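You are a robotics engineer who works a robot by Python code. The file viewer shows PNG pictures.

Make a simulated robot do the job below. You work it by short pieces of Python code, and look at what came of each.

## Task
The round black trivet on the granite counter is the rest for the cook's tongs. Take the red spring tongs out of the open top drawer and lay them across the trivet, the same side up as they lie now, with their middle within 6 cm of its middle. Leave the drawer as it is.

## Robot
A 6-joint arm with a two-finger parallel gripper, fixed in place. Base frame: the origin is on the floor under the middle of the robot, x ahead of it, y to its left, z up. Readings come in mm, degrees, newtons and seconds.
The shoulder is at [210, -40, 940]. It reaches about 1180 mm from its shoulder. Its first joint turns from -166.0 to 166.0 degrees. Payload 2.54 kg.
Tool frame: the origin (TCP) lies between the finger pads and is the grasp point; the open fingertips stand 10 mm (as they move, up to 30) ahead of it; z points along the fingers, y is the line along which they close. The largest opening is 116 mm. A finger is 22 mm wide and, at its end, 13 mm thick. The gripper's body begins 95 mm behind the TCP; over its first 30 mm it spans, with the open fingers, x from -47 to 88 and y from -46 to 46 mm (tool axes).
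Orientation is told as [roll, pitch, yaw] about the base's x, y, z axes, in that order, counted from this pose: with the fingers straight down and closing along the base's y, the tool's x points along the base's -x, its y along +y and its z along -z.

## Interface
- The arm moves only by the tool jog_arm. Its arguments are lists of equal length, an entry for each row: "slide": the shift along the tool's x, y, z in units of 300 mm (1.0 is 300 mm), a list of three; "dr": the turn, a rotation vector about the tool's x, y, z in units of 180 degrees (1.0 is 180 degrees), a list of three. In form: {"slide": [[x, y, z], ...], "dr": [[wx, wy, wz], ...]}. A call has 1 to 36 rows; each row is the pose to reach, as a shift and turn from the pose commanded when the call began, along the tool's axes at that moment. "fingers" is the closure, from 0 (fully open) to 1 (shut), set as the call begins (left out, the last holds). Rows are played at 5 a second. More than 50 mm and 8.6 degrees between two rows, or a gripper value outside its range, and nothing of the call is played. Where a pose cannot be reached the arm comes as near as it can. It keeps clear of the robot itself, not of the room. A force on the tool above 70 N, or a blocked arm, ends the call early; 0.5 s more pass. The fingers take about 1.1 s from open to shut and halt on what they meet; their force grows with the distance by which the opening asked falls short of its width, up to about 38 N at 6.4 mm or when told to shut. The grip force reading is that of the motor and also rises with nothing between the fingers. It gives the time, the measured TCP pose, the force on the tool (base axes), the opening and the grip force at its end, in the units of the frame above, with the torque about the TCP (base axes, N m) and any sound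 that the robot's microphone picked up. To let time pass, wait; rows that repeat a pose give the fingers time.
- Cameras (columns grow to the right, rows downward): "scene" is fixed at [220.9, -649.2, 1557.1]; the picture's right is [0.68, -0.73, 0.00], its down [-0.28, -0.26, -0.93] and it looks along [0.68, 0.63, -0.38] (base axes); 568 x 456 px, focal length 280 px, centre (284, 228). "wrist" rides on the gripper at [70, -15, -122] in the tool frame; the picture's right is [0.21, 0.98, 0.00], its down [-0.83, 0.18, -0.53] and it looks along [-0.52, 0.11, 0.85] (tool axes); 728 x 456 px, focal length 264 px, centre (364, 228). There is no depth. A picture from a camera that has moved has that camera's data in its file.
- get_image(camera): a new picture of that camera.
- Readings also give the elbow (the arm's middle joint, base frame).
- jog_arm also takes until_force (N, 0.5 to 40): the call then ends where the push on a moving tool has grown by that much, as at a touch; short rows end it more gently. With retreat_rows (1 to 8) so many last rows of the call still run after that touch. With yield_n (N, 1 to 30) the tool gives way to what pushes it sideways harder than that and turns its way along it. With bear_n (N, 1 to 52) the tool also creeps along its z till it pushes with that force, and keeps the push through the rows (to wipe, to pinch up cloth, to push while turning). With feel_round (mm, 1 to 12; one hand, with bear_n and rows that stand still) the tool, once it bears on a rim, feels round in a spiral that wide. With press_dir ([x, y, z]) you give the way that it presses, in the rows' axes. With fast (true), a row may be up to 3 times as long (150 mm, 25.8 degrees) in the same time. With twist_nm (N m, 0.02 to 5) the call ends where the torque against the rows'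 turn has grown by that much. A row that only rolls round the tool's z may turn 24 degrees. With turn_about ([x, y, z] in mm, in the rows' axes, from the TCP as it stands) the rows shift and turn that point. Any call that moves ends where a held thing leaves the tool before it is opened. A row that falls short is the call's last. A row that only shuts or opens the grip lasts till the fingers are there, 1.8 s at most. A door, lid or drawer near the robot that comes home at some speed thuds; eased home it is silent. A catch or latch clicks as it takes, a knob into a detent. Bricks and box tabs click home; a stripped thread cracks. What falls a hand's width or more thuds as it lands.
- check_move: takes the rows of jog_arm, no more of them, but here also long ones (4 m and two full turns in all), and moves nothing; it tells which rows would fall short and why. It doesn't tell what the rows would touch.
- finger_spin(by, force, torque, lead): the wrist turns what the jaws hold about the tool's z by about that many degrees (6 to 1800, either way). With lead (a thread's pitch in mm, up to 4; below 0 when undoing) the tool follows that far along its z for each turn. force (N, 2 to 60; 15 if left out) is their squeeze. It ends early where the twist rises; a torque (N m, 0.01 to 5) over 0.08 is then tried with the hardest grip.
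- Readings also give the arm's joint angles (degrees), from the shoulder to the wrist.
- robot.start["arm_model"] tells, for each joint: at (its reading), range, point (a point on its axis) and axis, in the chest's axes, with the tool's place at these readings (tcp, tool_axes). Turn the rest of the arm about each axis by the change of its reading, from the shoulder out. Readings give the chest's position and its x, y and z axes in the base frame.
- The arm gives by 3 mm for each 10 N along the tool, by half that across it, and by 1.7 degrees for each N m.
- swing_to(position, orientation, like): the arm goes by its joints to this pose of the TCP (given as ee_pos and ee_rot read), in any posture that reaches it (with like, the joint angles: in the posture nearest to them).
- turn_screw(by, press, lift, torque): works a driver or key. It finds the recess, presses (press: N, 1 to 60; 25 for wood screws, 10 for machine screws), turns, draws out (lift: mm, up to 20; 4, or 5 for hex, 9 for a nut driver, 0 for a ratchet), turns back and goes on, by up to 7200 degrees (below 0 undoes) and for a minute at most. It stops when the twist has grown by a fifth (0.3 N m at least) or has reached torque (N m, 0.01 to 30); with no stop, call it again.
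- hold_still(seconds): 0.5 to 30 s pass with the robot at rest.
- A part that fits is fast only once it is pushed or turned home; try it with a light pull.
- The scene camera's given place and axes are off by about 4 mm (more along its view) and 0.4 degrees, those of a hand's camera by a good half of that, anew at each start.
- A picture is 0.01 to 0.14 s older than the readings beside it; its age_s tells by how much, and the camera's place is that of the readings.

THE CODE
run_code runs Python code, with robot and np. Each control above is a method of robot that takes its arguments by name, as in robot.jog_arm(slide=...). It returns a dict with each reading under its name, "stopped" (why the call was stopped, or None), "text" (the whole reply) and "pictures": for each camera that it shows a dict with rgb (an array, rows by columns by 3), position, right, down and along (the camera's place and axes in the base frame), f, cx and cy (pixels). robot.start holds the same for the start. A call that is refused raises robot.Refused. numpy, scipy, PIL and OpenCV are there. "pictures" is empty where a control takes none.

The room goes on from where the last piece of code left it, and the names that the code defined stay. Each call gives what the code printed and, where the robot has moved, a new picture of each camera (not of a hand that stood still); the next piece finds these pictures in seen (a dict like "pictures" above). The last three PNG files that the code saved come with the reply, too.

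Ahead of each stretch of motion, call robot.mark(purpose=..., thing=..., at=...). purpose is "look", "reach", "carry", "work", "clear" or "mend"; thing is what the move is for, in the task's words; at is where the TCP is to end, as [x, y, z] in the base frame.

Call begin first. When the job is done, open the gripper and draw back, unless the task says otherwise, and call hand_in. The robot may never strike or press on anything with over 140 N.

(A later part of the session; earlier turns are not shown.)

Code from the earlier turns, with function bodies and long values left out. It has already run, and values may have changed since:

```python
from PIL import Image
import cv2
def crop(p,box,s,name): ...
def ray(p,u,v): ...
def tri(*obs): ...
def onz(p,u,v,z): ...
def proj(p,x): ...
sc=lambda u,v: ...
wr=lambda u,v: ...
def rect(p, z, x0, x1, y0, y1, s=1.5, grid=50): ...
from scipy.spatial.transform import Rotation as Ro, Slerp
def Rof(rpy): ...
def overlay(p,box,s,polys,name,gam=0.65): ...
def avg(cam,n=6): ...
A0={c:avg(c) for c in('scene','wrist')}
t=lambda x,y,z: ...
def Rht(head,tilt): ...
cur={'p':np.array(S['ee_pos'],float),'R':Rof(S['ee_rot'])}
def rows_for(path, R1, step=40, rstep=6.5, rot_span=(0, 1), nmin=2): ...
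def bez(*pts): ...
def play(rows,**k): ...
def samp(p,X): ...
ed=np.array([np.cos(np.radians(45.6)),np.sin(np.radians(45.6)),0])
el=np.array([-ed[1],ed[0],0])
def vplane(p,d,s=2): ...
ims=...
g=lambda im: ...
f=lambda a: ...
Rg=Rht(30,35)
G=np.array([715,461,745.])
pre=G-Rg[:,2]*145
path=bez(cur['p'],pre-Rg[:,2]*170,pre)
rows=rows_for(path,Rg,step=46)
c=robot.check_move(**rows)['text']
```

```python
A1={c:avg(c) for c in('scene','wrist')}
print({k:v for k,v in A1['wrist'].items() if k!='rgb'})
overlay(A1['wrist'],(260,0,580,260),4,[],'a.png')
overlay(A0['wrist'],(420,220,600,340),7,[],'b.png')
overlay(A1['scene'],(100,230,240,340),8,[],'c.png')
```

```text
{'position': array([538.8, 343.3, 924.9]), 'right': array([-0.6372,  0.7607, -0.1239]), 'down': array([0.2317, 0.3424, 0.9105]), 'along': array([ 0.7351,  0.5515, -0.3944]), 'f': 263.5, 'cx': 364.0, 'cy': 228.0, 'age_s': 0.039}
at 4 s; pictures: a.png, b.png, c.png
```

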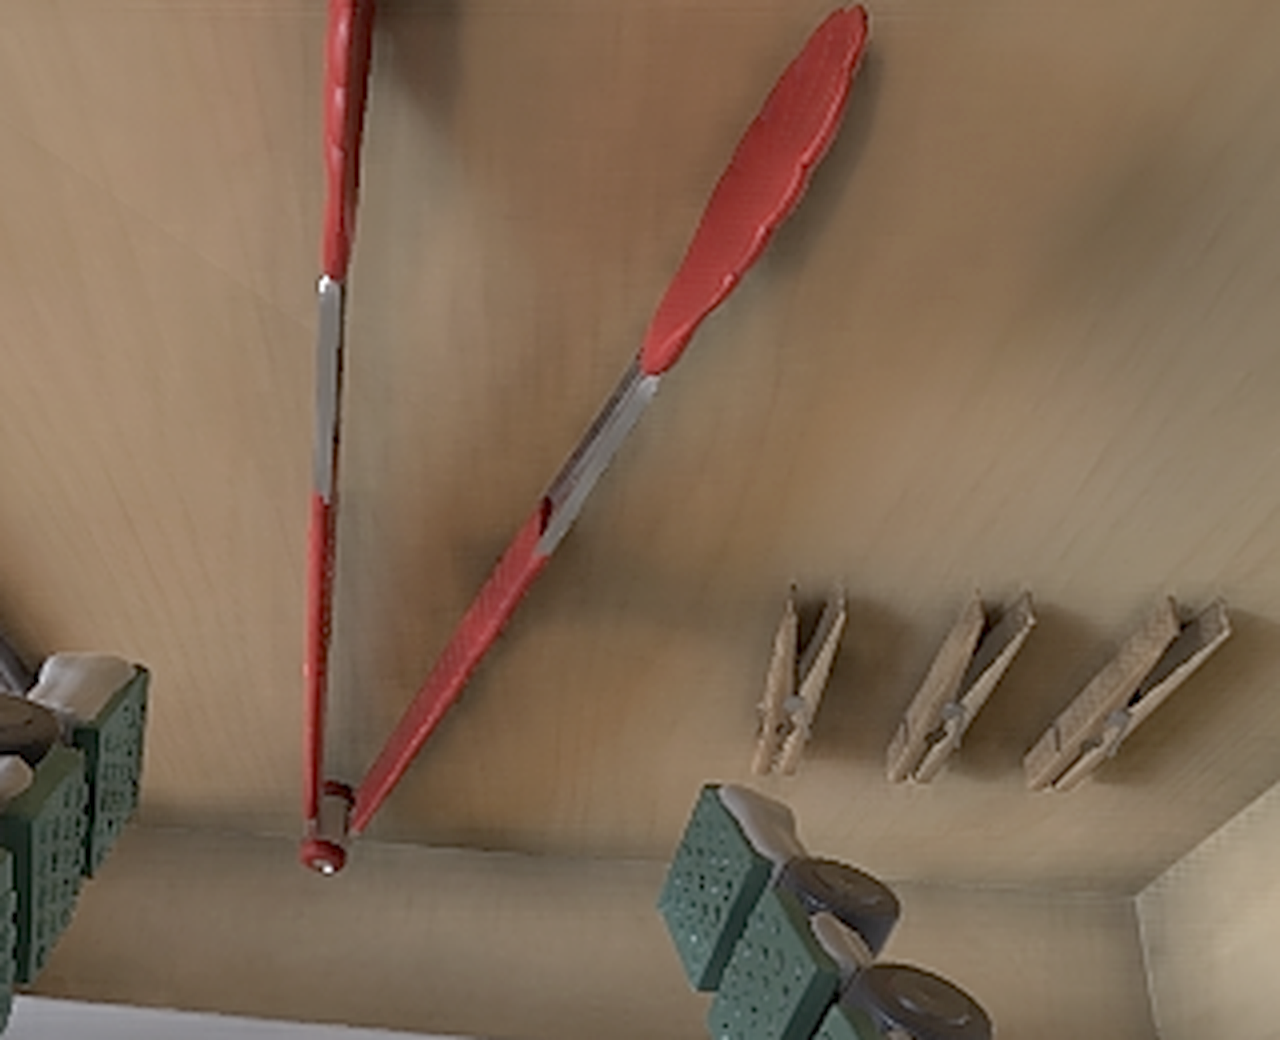

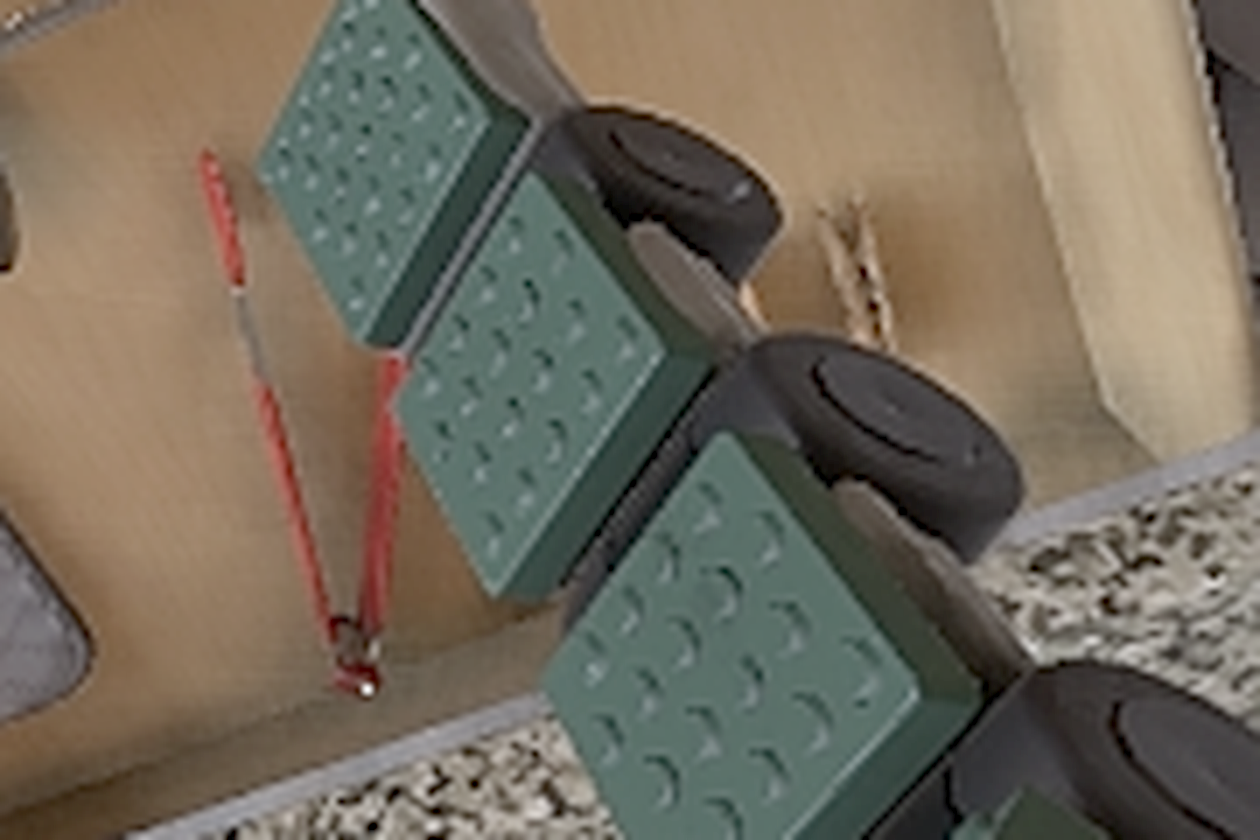

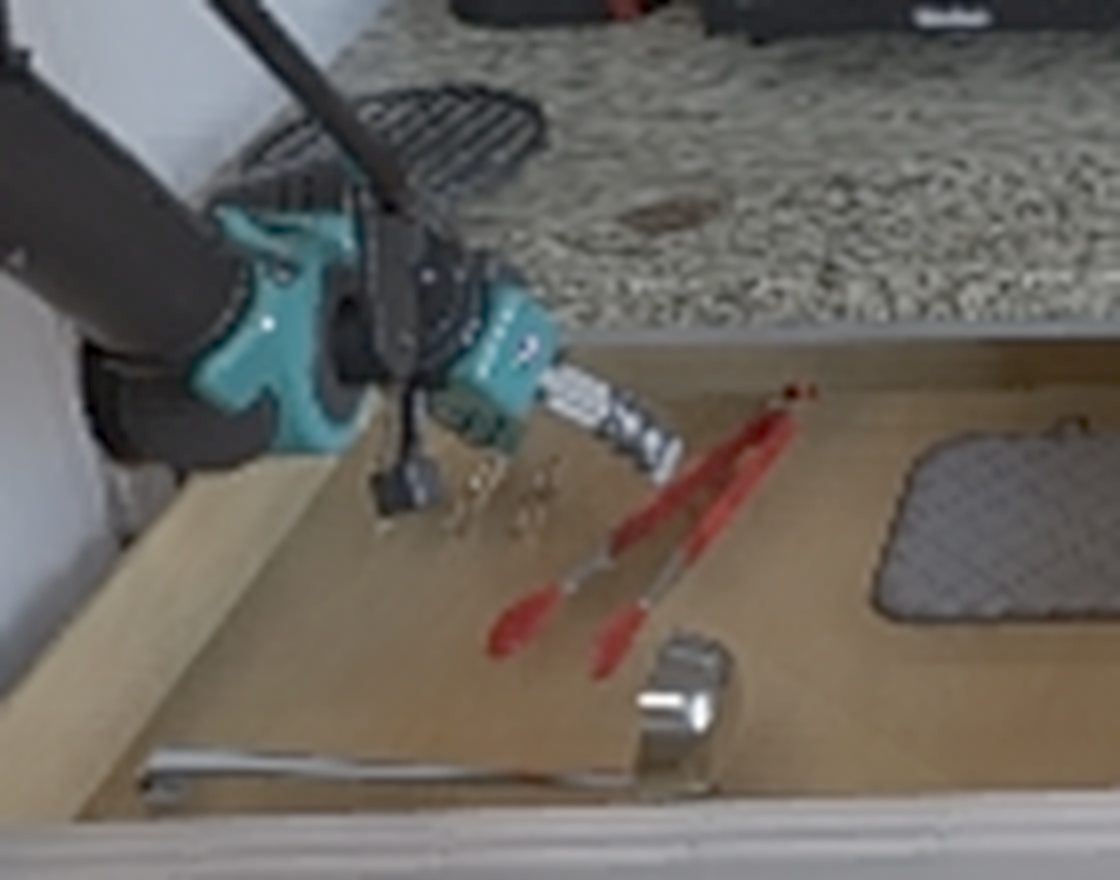

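```python
w1=lambda u,v:(A1['wrist'],260+u/4,v/4)
w0=lambda u,v:(A0['wrist'],420+u/7,220+v/7)
s1=lambda u,v:(A1['scene'],100+u/8,230+v/8)
pts={'hingetop':(w1(324,860),w0(358,683),s1(800,390)),
'R handle end':(w1(322,497),w0(261,381),s1(688,560)),
'R head start':(w1(332,280),w0(237,288),s1(644,603)),
'L handle end':(w1(545,530),w0(393,352),s1(614,548)),
'L head start':(w1(650,368),s1(560,591)),
'L tip':(w1(855,8),s1(490,655)),
'floor corner':(w1(1137,897),w0(1103,403),sc(438,403)),
'peg3 a':(w1(1172,598),w0(822,207)),'peg3 b':(w1(1222,600),w0(858,197)),
'loop':((A1['wrist'],222,189),wr(122,804),sc(869,412))}
for k,o in pts.items():
    print(k,tri(*o), tri(*o[:2]) if len(o)>2 else '')
# fingertip corners: intersect with pad planes y=+-40.5
def tool_on_y(obs,y):
    o,d=ray(*obs);o=cur['R'].T@(o-cur['p']);d=cur['R'].T@d
    return (o+d*(y-o[1])/d[1]).round(1)
for uv in((704,787),(659,905),(752,862),(700,990)):print(tool_on_y(w1(*uv),40.5))
for uv in((150,668),(142,790),(100,735),(91,877)):print(tool_on_y(w1(*uv),-40.5))
overlay(A1['wrist'],(0,190,728,420),2,[],'a.png')
ims=[]
for d in(825,835): ims+= [vplane(A0['wrist'],d),vplane(A1['wrist'],d)]
Image.fromarray(np.vstack(ims)).save('b.png')
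overlay(A1['wrist'],(400,300,700,410),4,[],'c.png')
```

```text
hingetop (array([839.5, 525. , 758.4]), [1.2, 1.5, 0.9]) (array([832.8, 520.7, 763.5]), [0.8, 0.8])
R handle end (array([704.1, 427.4, 748.1]), [1.8, 2.2, 1.0]) (array([690.1, 418.6, 764.6]), [0.1, 0.1])
R head start (array([659.6, 397.5, 755. ]), [2.7, 1.9, 2.6]) (array([649.4, 391.8, 767.3]), [0.9, 0.9])
L handle end (array([680.7, 471.6, 745. ]), [2.0, 1.2, 0.9]) (array([692.5, 483. , 728.7]), [1.6, 1.6])
L head start (array([636.3, 452.5, 747.2]), [2.7, 2.7]) 
L tip (array([580.8, 423.7, 751.6]), [3.8, 3.8]) 
floor corner (array([655.4, 751.3, 734.8]), [3.6, 1.2, 4.8]) (array([651.1, 746.4, 739.4]), [0.6, 0.6])
peg3 a (array([592.2, 593.9, 736.6]), [1.7, 1.7]) 
peg3 b (array([585. , 603. , 736.5]), [2.4, 2.4]) 
loop (array([947.3, 381.1, 746.2]), [3.1, 2.4, 1.4]) (array([943.2, 380.2, 747.9]), [2.5, 2.5])
[12.7 40.5 21.3]
[-7.8 40.5 20.4]
[13.9 40.5 -3.4]
[-5.7 40.5 -4.8]
[ 14.6 -40.5  18.1]
[ -5.2 -40.5  20.3]
[ 16.2 -40.5  -8.9]
[ -2.9 -40.5  -8.8]
at 4 s; pictures: a.png, b.png, c.png
```

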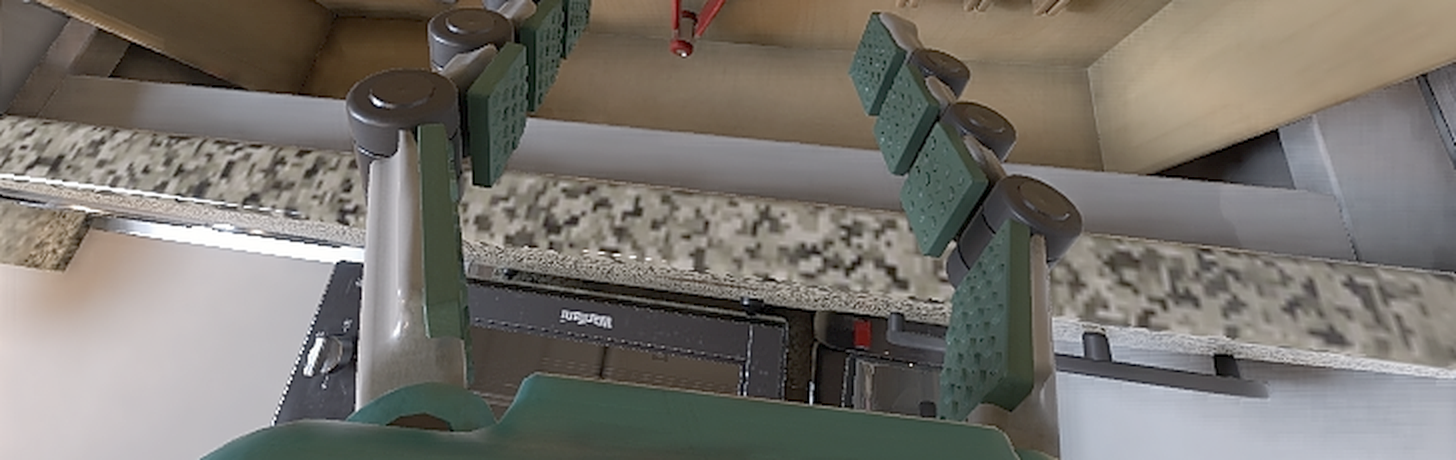

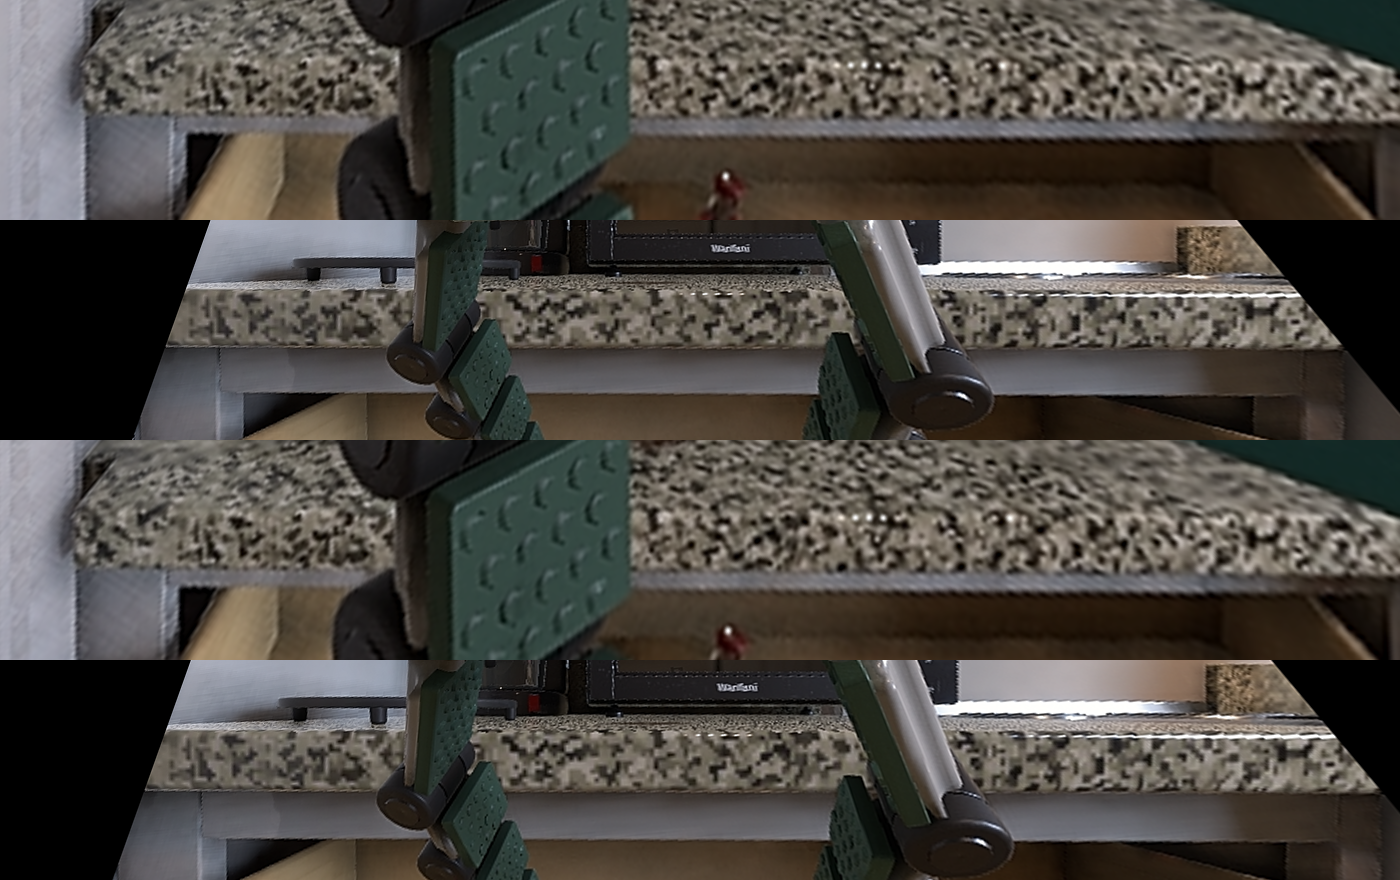

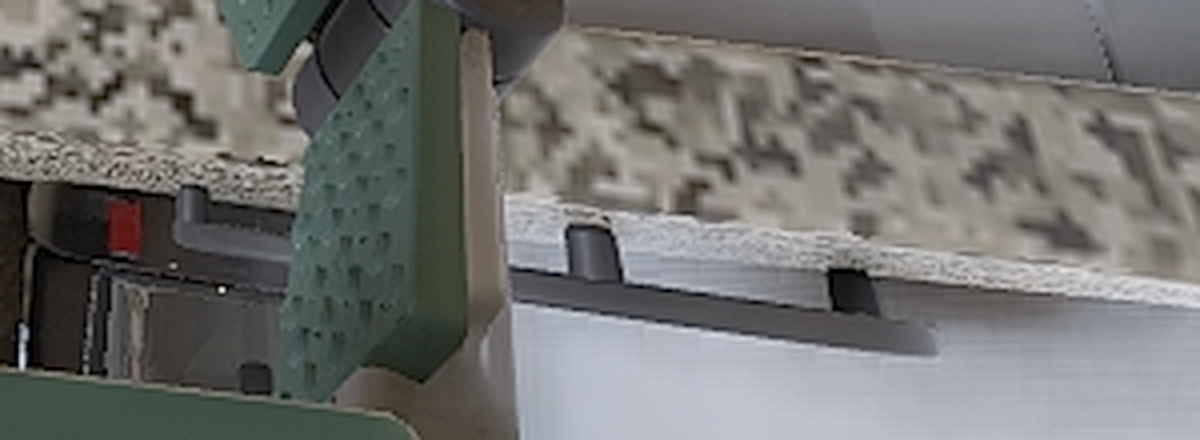

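```python
Wc=cur['p']-246*cur['R'][:,2];h=np.radians(51.6);b=np.array([np.cos(h),np.sin(h),0]);n=np.array([-b[1],b[0],0]);up=np.array([0,0,1.])
pol=[([cur['p'],Wc,Wc-250*b],'yellow')]
for s_ in(0,100,200): pol.append(([Wc-s_*b+50*(np.cos(a)*n+np.sin(a)*up) for a in np.linspace(0,2*np.pi,40)],'magenta'))
overlay(A1['scene'],(70,210,220,340),7,pol,'a.png');print(Wc)
# ladle bowl and drawer walls
print('bowl',tri(sc(630,592),wr(117,450)), 'bowl top',tri(sc(632,552),wr(110,470)))
print('drawer side',tri(sc(160,655),wr(770,20)))
Rg=Rht(27.6,35);Tg=np.array([700.2,453.3,769])
rows=rows_for(bez(cur['p'],Tg),Rg,step=24);print(len(rows['slide']),robot.check_move(**rows)['text'])
```

```text
[ 518.05846518  349.17707183 1067.5114029 ]
bowl (array([618.4, 269.2, 779.2]), [3.8, 3.8]) bowl top (array([614.4, 257.7, 819.3]), [11.5, 11.5])
drawer side (array([336.1, 476.7, 776.6]), [3.1, 3.1])
7 every row is in reach
at 4 s; pictures: scene, wrist, a.png
```

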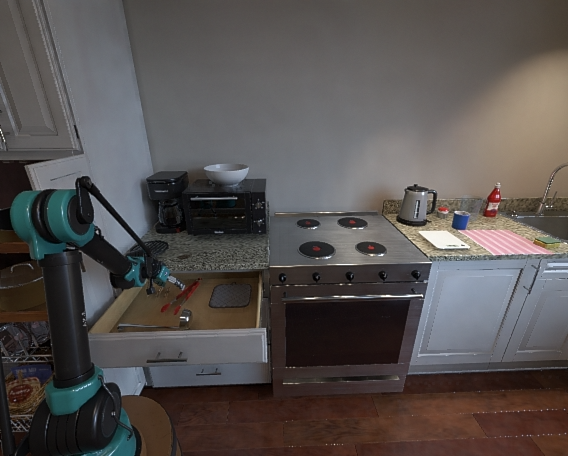

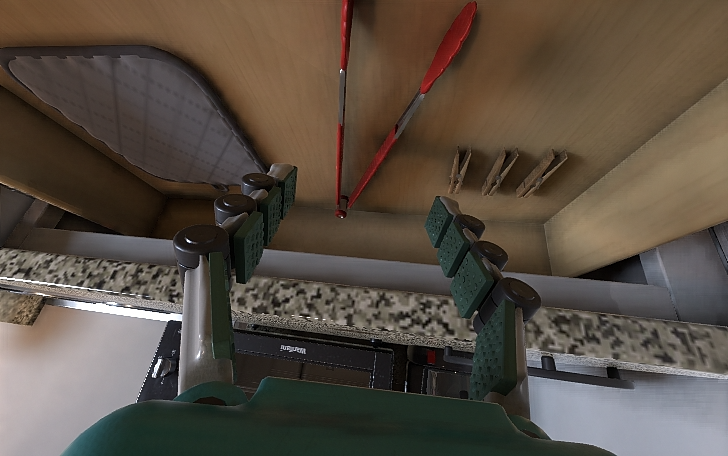

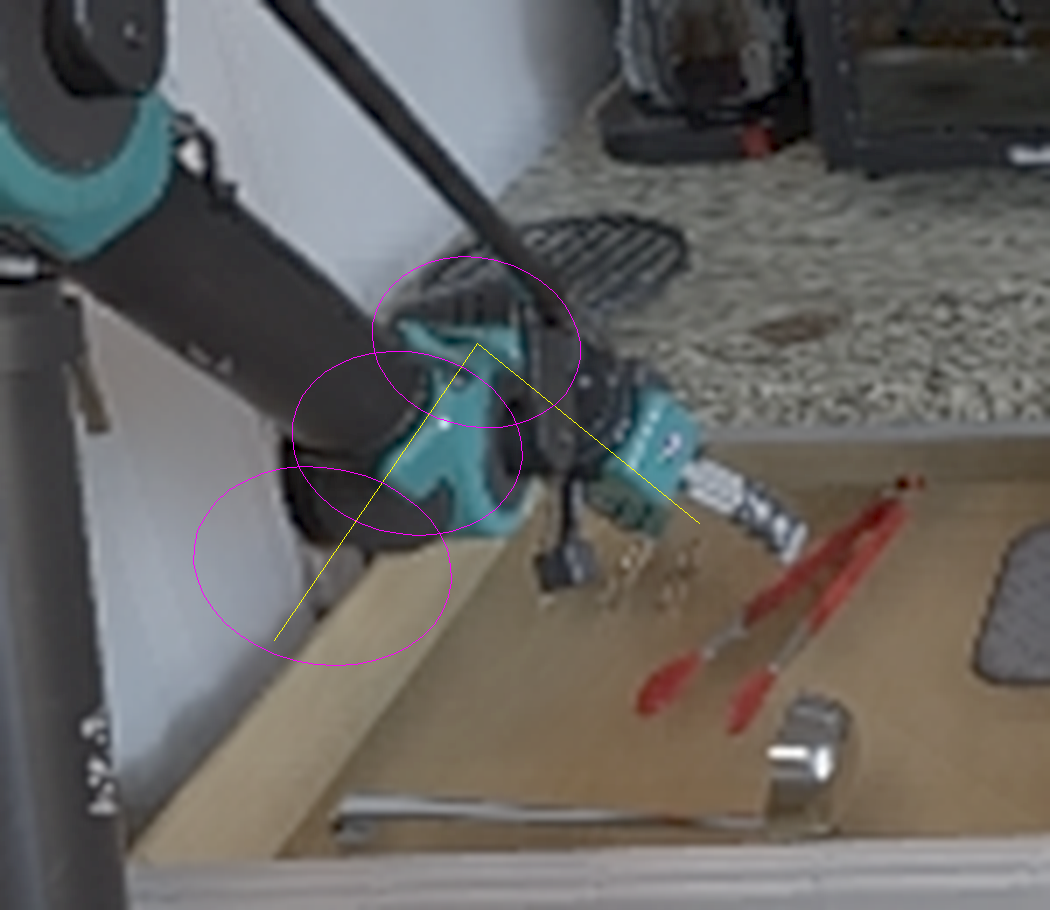

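```python
robot.mark(purpose='reach',thing='red spring tongs',at=Tg.round().tolist())
r=play(rows)
A2={c:avg(c) for c in('scene','wrist')}
overlay(A2['wrist'],(220,90,540,350),4,[],'a.png')
overlay(A2['scene'],(100,230,240,340),8,[],'b.png')
```

```text
clock: 5.8
ee_pos: [700.7, 451.0, 765.0]
ee_rot: [0.0, -35.1, 27.8]
force: [0.0, 0.0, -0.6]
ft_torque: [-0.04, 0.01, -0.02]
width: 81.0
grip_force: 0.1
joint angles: [-49.3, 34.9, 0.0, 148.5, -14.4, 57.6, 25.8]
elbow: [374.2, 154.7, 1307.1]
joints allow a turn about the tool's z of: [140.0, -190.0]
chest position: [210.8, 1.0, 939.8]
chest axes: [[1.0, 0.0, -0.0008], [0.0, 1.0, -0.0011], [0.0008, 0.0011, 1.0]]
at 6 s; pictures: scene, wrist, a.png, b.png
```

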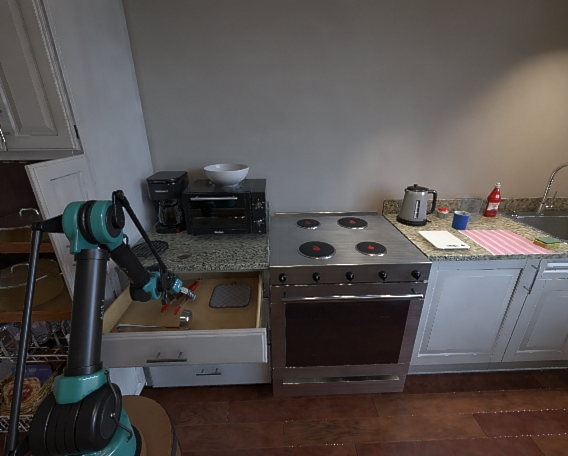

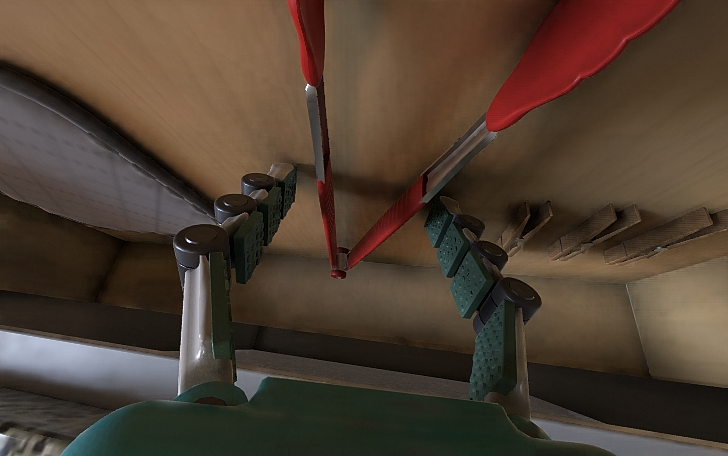

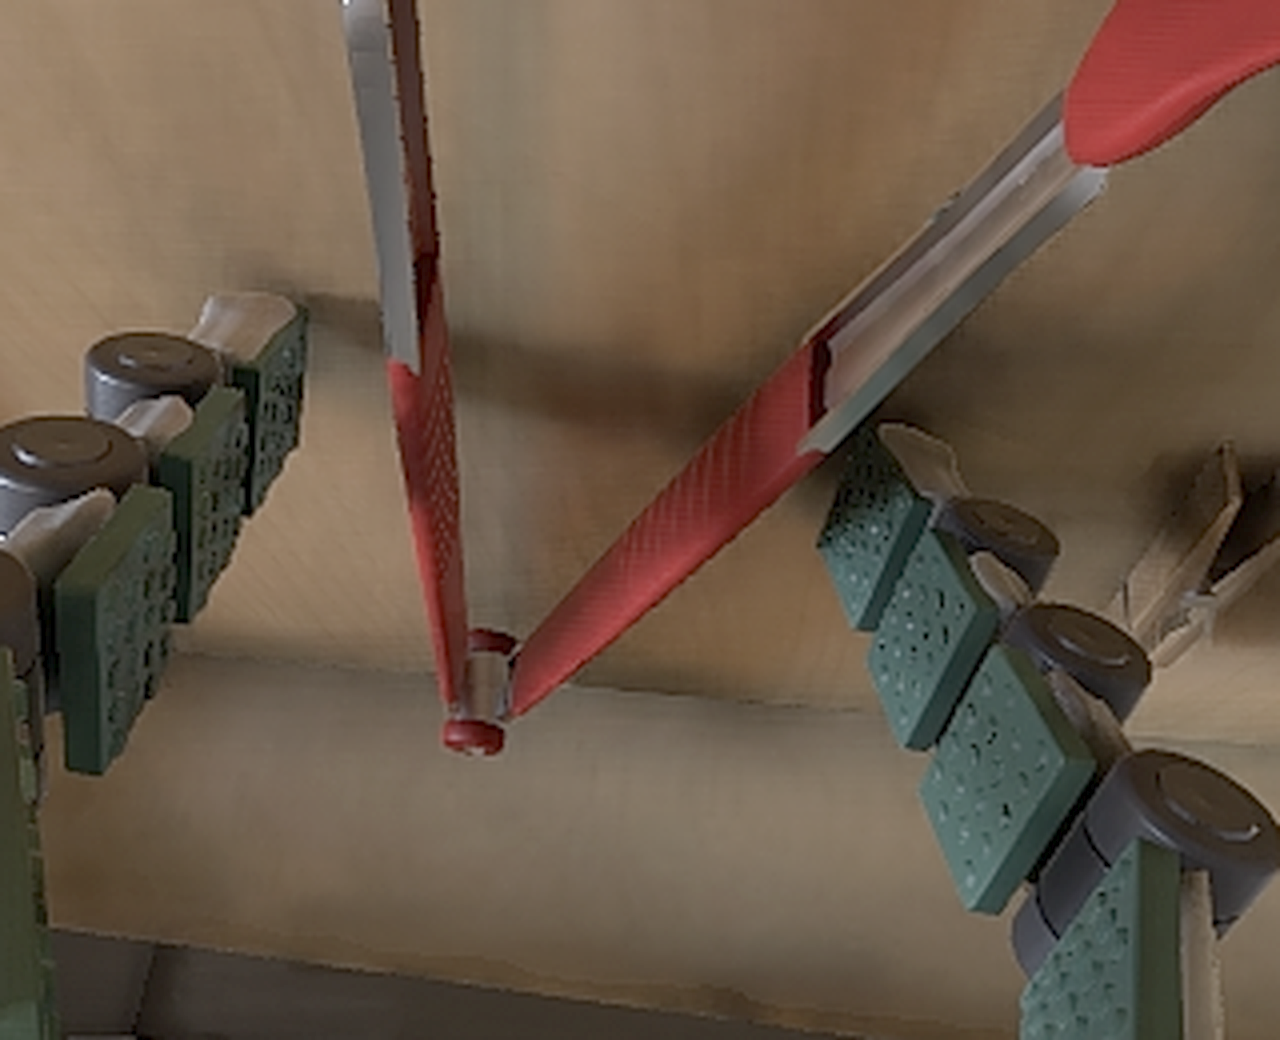

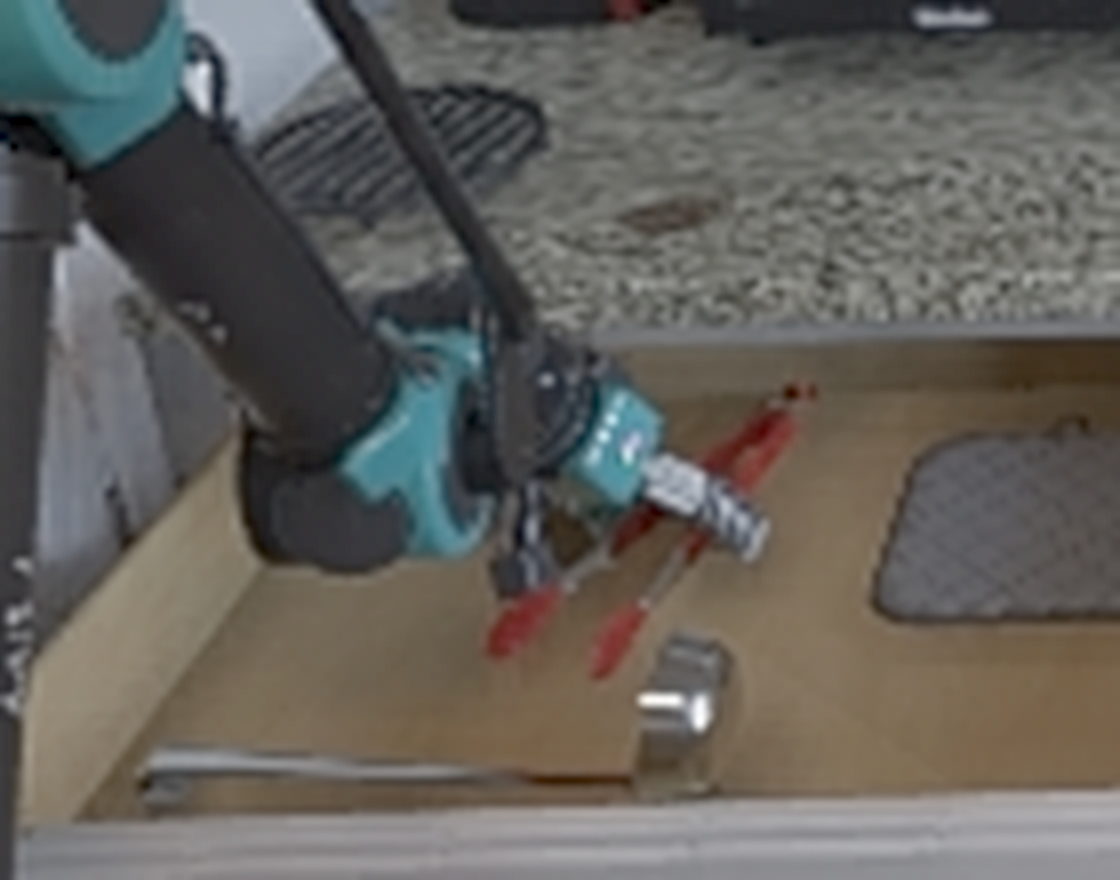

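```python
w2=lambda u,v:(A2['wrist'],220+u/4,90+v/4)
pts={'hingetop':(w1(324,857),w2(474,738)),'hingebot':(w1(338,793),w2(492,640)),
'R handle end top':(w1(320,497),w2(403,366)),
'L handle end top':(w1(543,554),w2(812,451)),
'L handle end bot':(w1(546,498),w2(818,333)),
'L head start':(w1(652,375),w2(1092,166)),
'R head start':(w1(332,279),(A2['wrist'],312,86)),
'peg1 a':(w1(793,586),w2(1226,442)),
'floor corner':(w1(1137,897),(A2['wrist'],626,284))}
for k,o in pts.items():
    x,e=tri(*o);print(k,x,e,(cur['R'].T@(x-cur['p'])).round(1))
# floor height from texture
for z in range(724,745,2):
    a=g(np.array(rect(A1['wrist'],z,600,720,500,640,2,10000)));b=g(np.array(rect(A2['wrist'],z,600,720,500,640,2,10000)))
    ff=lambda a:cv2.GaussianBlur(a,(0,0),1.5)-cv2.GaussianBlur(a,(0,0),8)
    m=cv2.erode((b>0).astype('u1'),np.ones((31,31)))>0
    print(z,np.corrcoef(ff(a)[m],ff(b)[m])[0,1].round(2),end='; ')
```

```text
hingetop [825.7 515.3 766.1] [0.1, 0.1] [-115.6   -1.4   79.9]
hingebot [827.4 517.1 738.7] [0.4, 0.4] [-101.8   -0.6  103.7]
R handle end top [694.4 419.8 760.5] [0.5, 0.5] [ 19.1 -24.7  -7.9]
L handle end top [671.6 463.9 760.4] [0.1, 0.1] [18.8 25.  -7.6]
L handle end bot [673.3 465.3 741.8] [0.4, 0.4] [27.7 25.4  8.9]
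L head start [627.8 446.5 757.5] [0.5, 0.5] [ 58.8  30.  -32.2]
R head start [653.  393.3 759.8] [0.6, 0.6] [ 59.5 -28.8 -35.5]
peg1 a [650.5 528.5 738.7] [0.7, 0.7] [21.9 92.  16.8]
floor corner [648.6 742.  740.6] [0.9, 0.9] [-59.3 281.7  71.5]
724 0.06; 726 0.03; 728 0.04; 730 0.01; 732 -0.0; 734 -0.02; 736 -0.03; 738 0.01; 740 -0.0; 742 -0.02; 744 -0.05;
at 6 s; pictures: none, as the robot has not moved
```

```python
tgt=cur['p']+[0,0,5]
robot.mark(purpose='reach',thing='red spring tongs',at=tgt.round().tolist())
sl=(cur['R'].T@np.array([0,0,5.])/300)
r=play(dict(slide=[(sl*k).tolist() for k in(.4,.7,.9,1)],dr=[[0,0,0]]*4),fingers=1.0)
A3={c:avg(c,3) for c in('wrist',)}
overlay(A3['wrist'],(220,60,540,320),4,[],'a.png')
```

```text
clock: 8.1
ee_pos: [701.4, 452.7, 770.5]
ee_rot: [-0.2, -34.6, 27.7]
force: [-0.5, 1.0, -0.4]
ft_torque: [0.01, 0.0, -0.01]
width: 12.0
grip_force: 25.9
joint angles: [-49.4, 34.4, 0.0, 147.6, -14.5, 58.1, 25.8]
elbow: [372.4, 150.5, 1307.3]
joints allow a turn about the tool's z of: [140.0, -190.0]
chest position: [210.8, 1.0, 939.8]
chest axes: [[1.0, 0.0, -0.0008], [0.0, 1.0, -0.0011], [0.0008, 0.0011, 1.0]]
at 8 s; pictures: scene, wrist, a.png
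```

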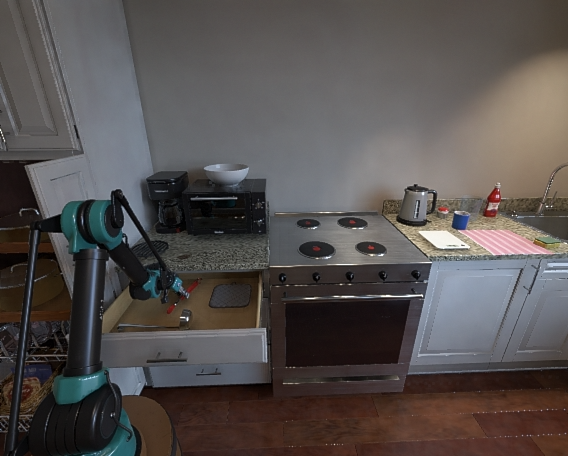

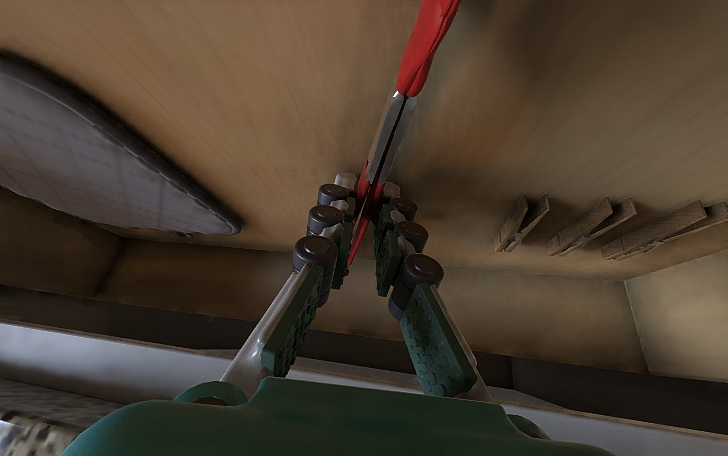

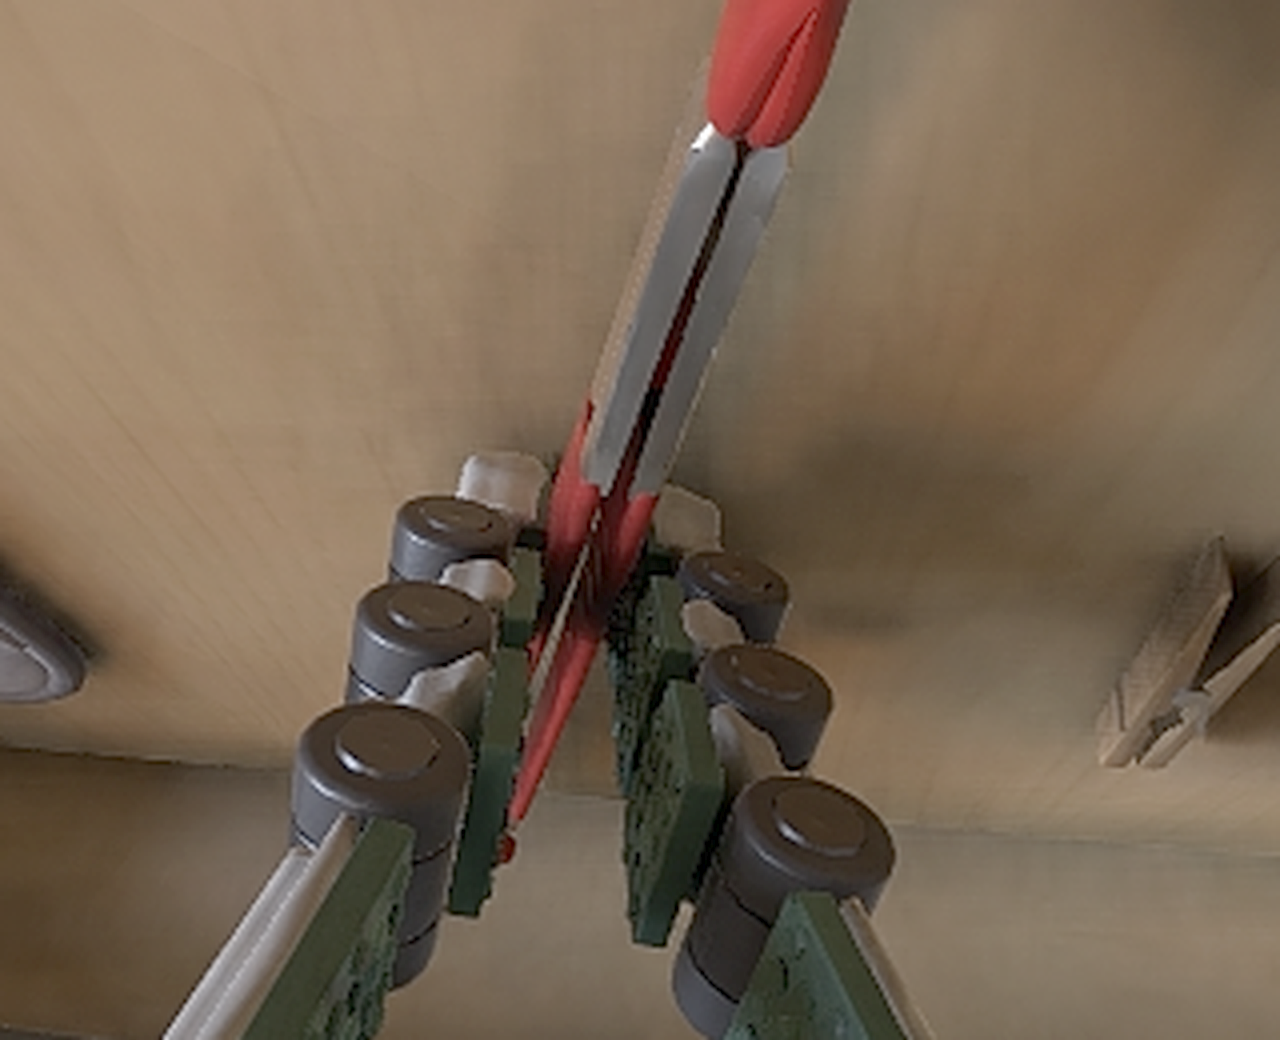

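```python
print('ladle neck',tri(sc(598,637),wr(140,390)))
a=rect(A0['scene'],932,560,860,580,900,2.2);b=rect(A0['wrist'],932,560,860,580,900,2.2)
Image.fromarray(np.hstack([np.array(a),np.array(b)])).save('a.png')
C=np.array([686,705,932.])
circ=lambda C,r:[C+r*np.array([np.cos(a),np.sin(a),0]) for a in np.linspace(0,2*np.pi,60)]
overlay(A1['wrist'],(400,320,700,410),4,[(circ(C,90),'yellow')],'b.png')
```

```text
ladle neck (array([593.1, 279.9, 746.5]), [0.7, 0.7])
at 8 s; pictures: a.png, b.png
```

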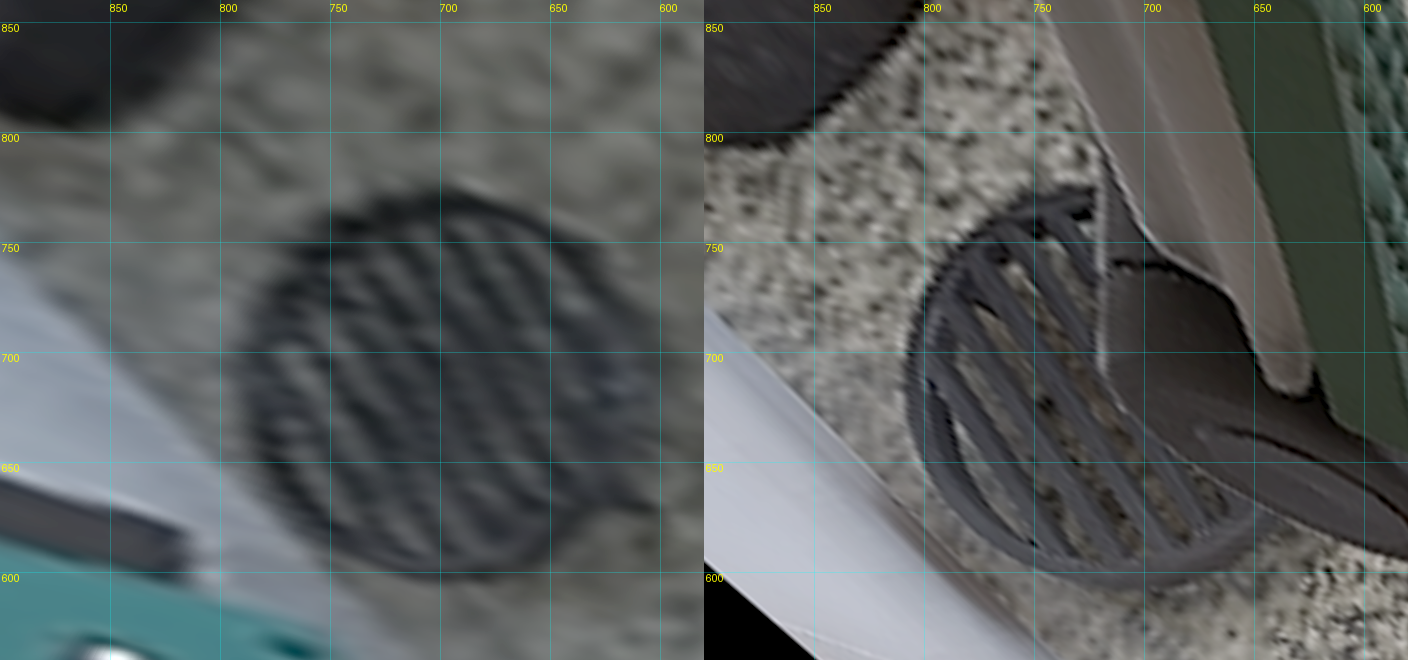

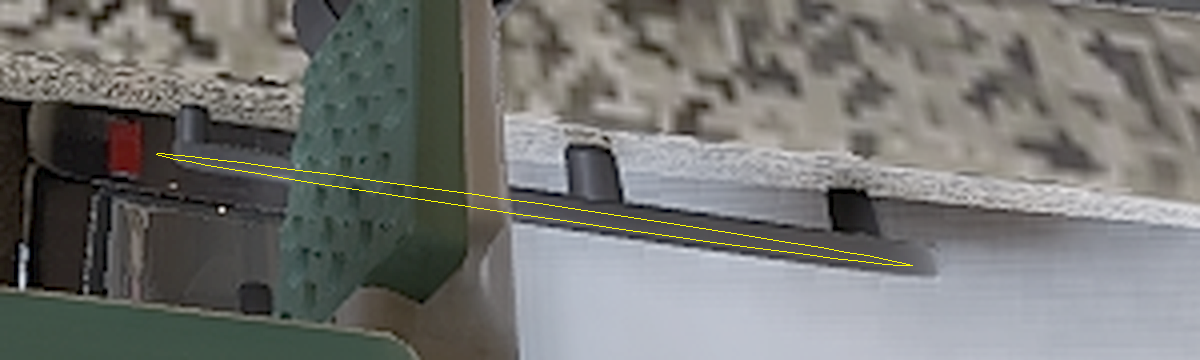

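```python
from scipy.interpolate import BSpline
C=np.array([681,705,933.])
hd=np.array([np.cos(np.radians(27.7)),np.sin(np.radians(27.7)),0])
mid=np.array([712,458,751.]);loc=lambda x:cur['R'].T@(x-cur['p'])
L={'mid':loc(mid),'hingeT':loc(mid+138*hd+18*up),'hingeB':loc(mid+138*hd-16*up),'tipB':loc(mid-138*hd-16*up),'cam':np.array([88,-15,-125.]),'body':np.array([-47,46,-95.])}
Rp=Ro.from_euler('z',68-27.7,degrees=True).as_matrix()@cur['R']
hover=C+up*(15+22)-Rp@L['mid'];p0=cur['p'].copy();print(hover)
ctrl=np.array([p0,p0-22*ed+38*up,p0-70*ed+60*up,p0-150*ed+72*up,p0-175*ed+140*up+5*el,p0-165*ed+235*up+25*el,p0-60*ed+262*up+75*el,hover+up*45-15*ed-8*el,hover])
k=3;n=len(ctrl);tk=np.r_[[0]*k,np.linspace(0,1,n-k+1),[1]*k]
path=BSpline(tk,ctrl,k)(np.linspace(0,1,400))
rows=rows_for(path,Rp,step=36,rot_span=(0.38,0.95))
for s_,d_ in zip(rows['slide'],rows['dr']):
    p=p0+cur['R']@np.array(s_)*300;R=cur['R']@Ro.from_rotvec(np.array(d_)*np.pi).as_matrix()
    print(' '.join('%s(%d,%d,%d)'%(k_,(p+R@v)@ed,(p+R@v)@el,(p+R@v)[2]) for k_,v in L.items()))
print(robot.check_move(**rows)['text'])
```

```text
[676.34370154 694.10188619 989.5       ]
mid(820,-188,759) hingeT(951,-230,777) hingeB(951,-230,743) tipB(688,-145,743) cam(667,-154,831) body(808,-135,883)
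mid(811,-188,770) hingeT(943,-230,788) hingeB(943,-230,754) tipB(680,-145,754) cam(659,-154,843) body(800,-135,895)
mid(799,-188,783) hingeT(931,-230,801) hingeB(931,-230,767) tipB(668,-145,767) cam(647,-154,856) body(788,-135,907)
mid(782,-188,795) hingeT(914,-230,813) hingeB(914,-230,779) tipB(651,-145,779) cam(630,-154,868) body(771,-135,920)
mid(761,-188,805) hingeT(892,-230,823) hingeB(892,-230,789) tipB(629,-145,789) cam(608,-154,877) body(749,-135,929)
mid(735,-188,812) hingeT(866,-230,830) hingeB(866,-230,796) tipB(604,-145,796) cam(583,-154,884) body(724,-135,936)
mid(707,-188,820) hingeT(839,-230,838) hingeB(839,-230,804) tipB(576,-145,804) cam(555,-153,892) body(696,-135,944)
mid(681,-187,835) hingeT(812,-229,853) hingeB(812,-229,819) tipB(549,-144,819) cam(529,-153,907) body(669,-134,959)
mid(663,-185,861) hingeT(794,-227,879) hingeB(794,-227,845) tipB(532,-142,845) cam(511,-150,934) body(652,-132,986)
mid(656,-180,894) hingeT(787,-223,912) hingeB(787,-223,878) tipB(525,-138,878) cam(504,-146,966) body(644,-128,1018)
mid(656,-174,928) hingeT(788,-214,946) hingeB(788,-214,912) tipB(524,-134,912) cam(503,-143,1000) body(644,-121,1052)
mid(666,-163,960) hingeT(800,-195,978) hingeB(800,-195,944) tipB(532,-132,944) cam(512,-142,1033) body(650,-112,1085)
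mid(688,-149,984) hingeT(825,-172,1002) hingeB(825,-172,968) tipB(552,-127,968) cam(533,-138,1057) body(669,-99,1108)
mid(718,-133,997) hingeT(855,-147,1015) hingeB(855,-147,981) tipB(581,-119,981) cam(562,-132,1069) body(696,-84,1121)
mid(749,-117,1003) hingeT(887,-122,1021) hingeB(887,-122,987) tipB(611,-112,987) cam(593,-125,1076) body(724,-69,1128)
mid(780,-100,1007) hingeT(918,-97,1025) hingeB(918,-97,991) tipB(642,-104,991) cam(625,-119,1079) body(752,-55,1131)
mid(810,-84,1009) hingeT(947,-73,1027) hingeB(947,-73,993) tipB(672,-96,993) cam(656,-112,1082) body(779,-40,1134)
mid(839,-69,1011) hingeT(975,-49,1029) hingeB(975,-49,995) tipB(702,-89,995) cam(687,-105,1083) body(805,-27,1135)
mid(866,-54,1011) hingeT(1001,-27,1029) hingeB(1001,-27,995) tipB(731,-82,995) cam(717,-99,1083) body(830,-14,1135)
mid(891,-41,1010) hingeT(1025,-6,1028) hingeB(1025,-6,994) tipB(758,-75,994) cam(744,-93,1082) body(854,-2,1134)
mid(915,-28,1007) hingeT(1047,12,1025) hingeB(1047,12,991) tipB(783,-68,991) cam(770,-87,1079) body(875,8,1131)
mid(935,-17,1002) hingeT(1065,28,1020) hingeB(1065,28,986) tipB(805,-63,986) cam(794,-82,1075) body(894,17,1127)
mid(953,-7,996) hingeT(1081,43,1014) hingeB(1081,43,980) tipB(824,-58,980) cam(814,-78,1069) body(910,25,1120)
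mid(966,0,988) hingeT(1094,52,1006) hingeB(1094,52,972) tipB(839,-52,972) cam(828,-72,1060) body(924,32,1112)
mid(975,4,978) hingeT(1103,57,996) hingeB(1103,57,962) tipB(848,-48,962) cam(837,-68,1051) body(933,37,1102)
mid(980,6,970) hingeT(1107,59,988) hingeB(1107,59,954) tipB(852,-45,954) cam(842,-65,1042) body(937,39,1094)
every row is in reach
at 8 s; pictures: scene, wrist
```

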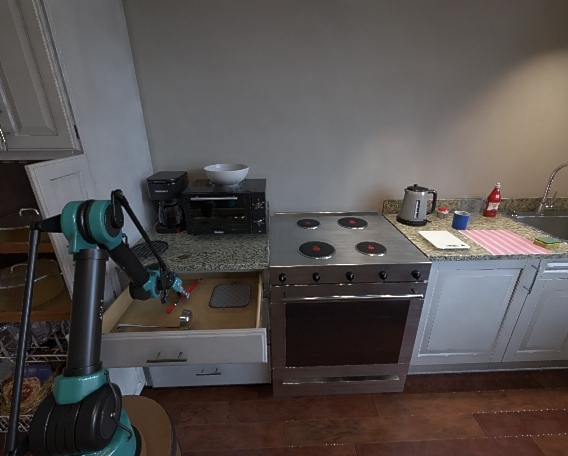

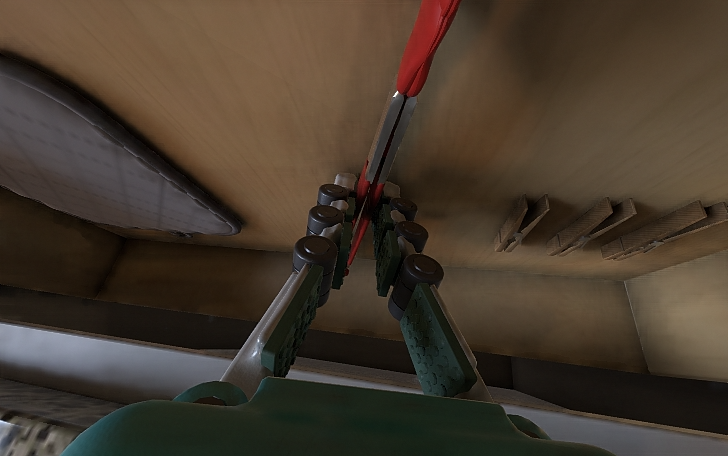

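```python
robot.mark(purpose='carry',thing='red spring tongs',at=(hover-22*up).round().tolist())
r=play(rows)
A4={c:avg(c,4) for c in('scene','wrist')}
overlay(A4['wrist'],(120,0,620,380),3,[(circ(C,90),'yellow'),([C],'yellow')],'a.png')
overlay(A4['scene'],(90,190,210,290),9,[(circ(C,90),'yellow')],'b.png')
```

```text
clock: 13.9
ee_pos: [677.3, 692.3, 992.8]
ee_rot: [-0.4, -34.9, 68.0]
force: [-0.8, 0.2, -1.9]
ft_torque: [-0.04, 0.05, 0.03]
width: 11.4
grip_force: 37.9
joint angles: [-55.6, 34.2, 0.0, 106.5, 8.2, 55.9, -14.9]
elbow: [347.9, 167.4, 1309.0]
joints allow a turn about the tool's z of: [180.0, -150.0]
chest position: [210.6, 1.7, 939.7]
chest axes: [[1.0, 0.0, -0.0008], [0.0, 1.0, -0.0016], [0.0008, 0.0016, 1.0]]
at 14 s; pictures: scene, wrist, a.png, b.png
```

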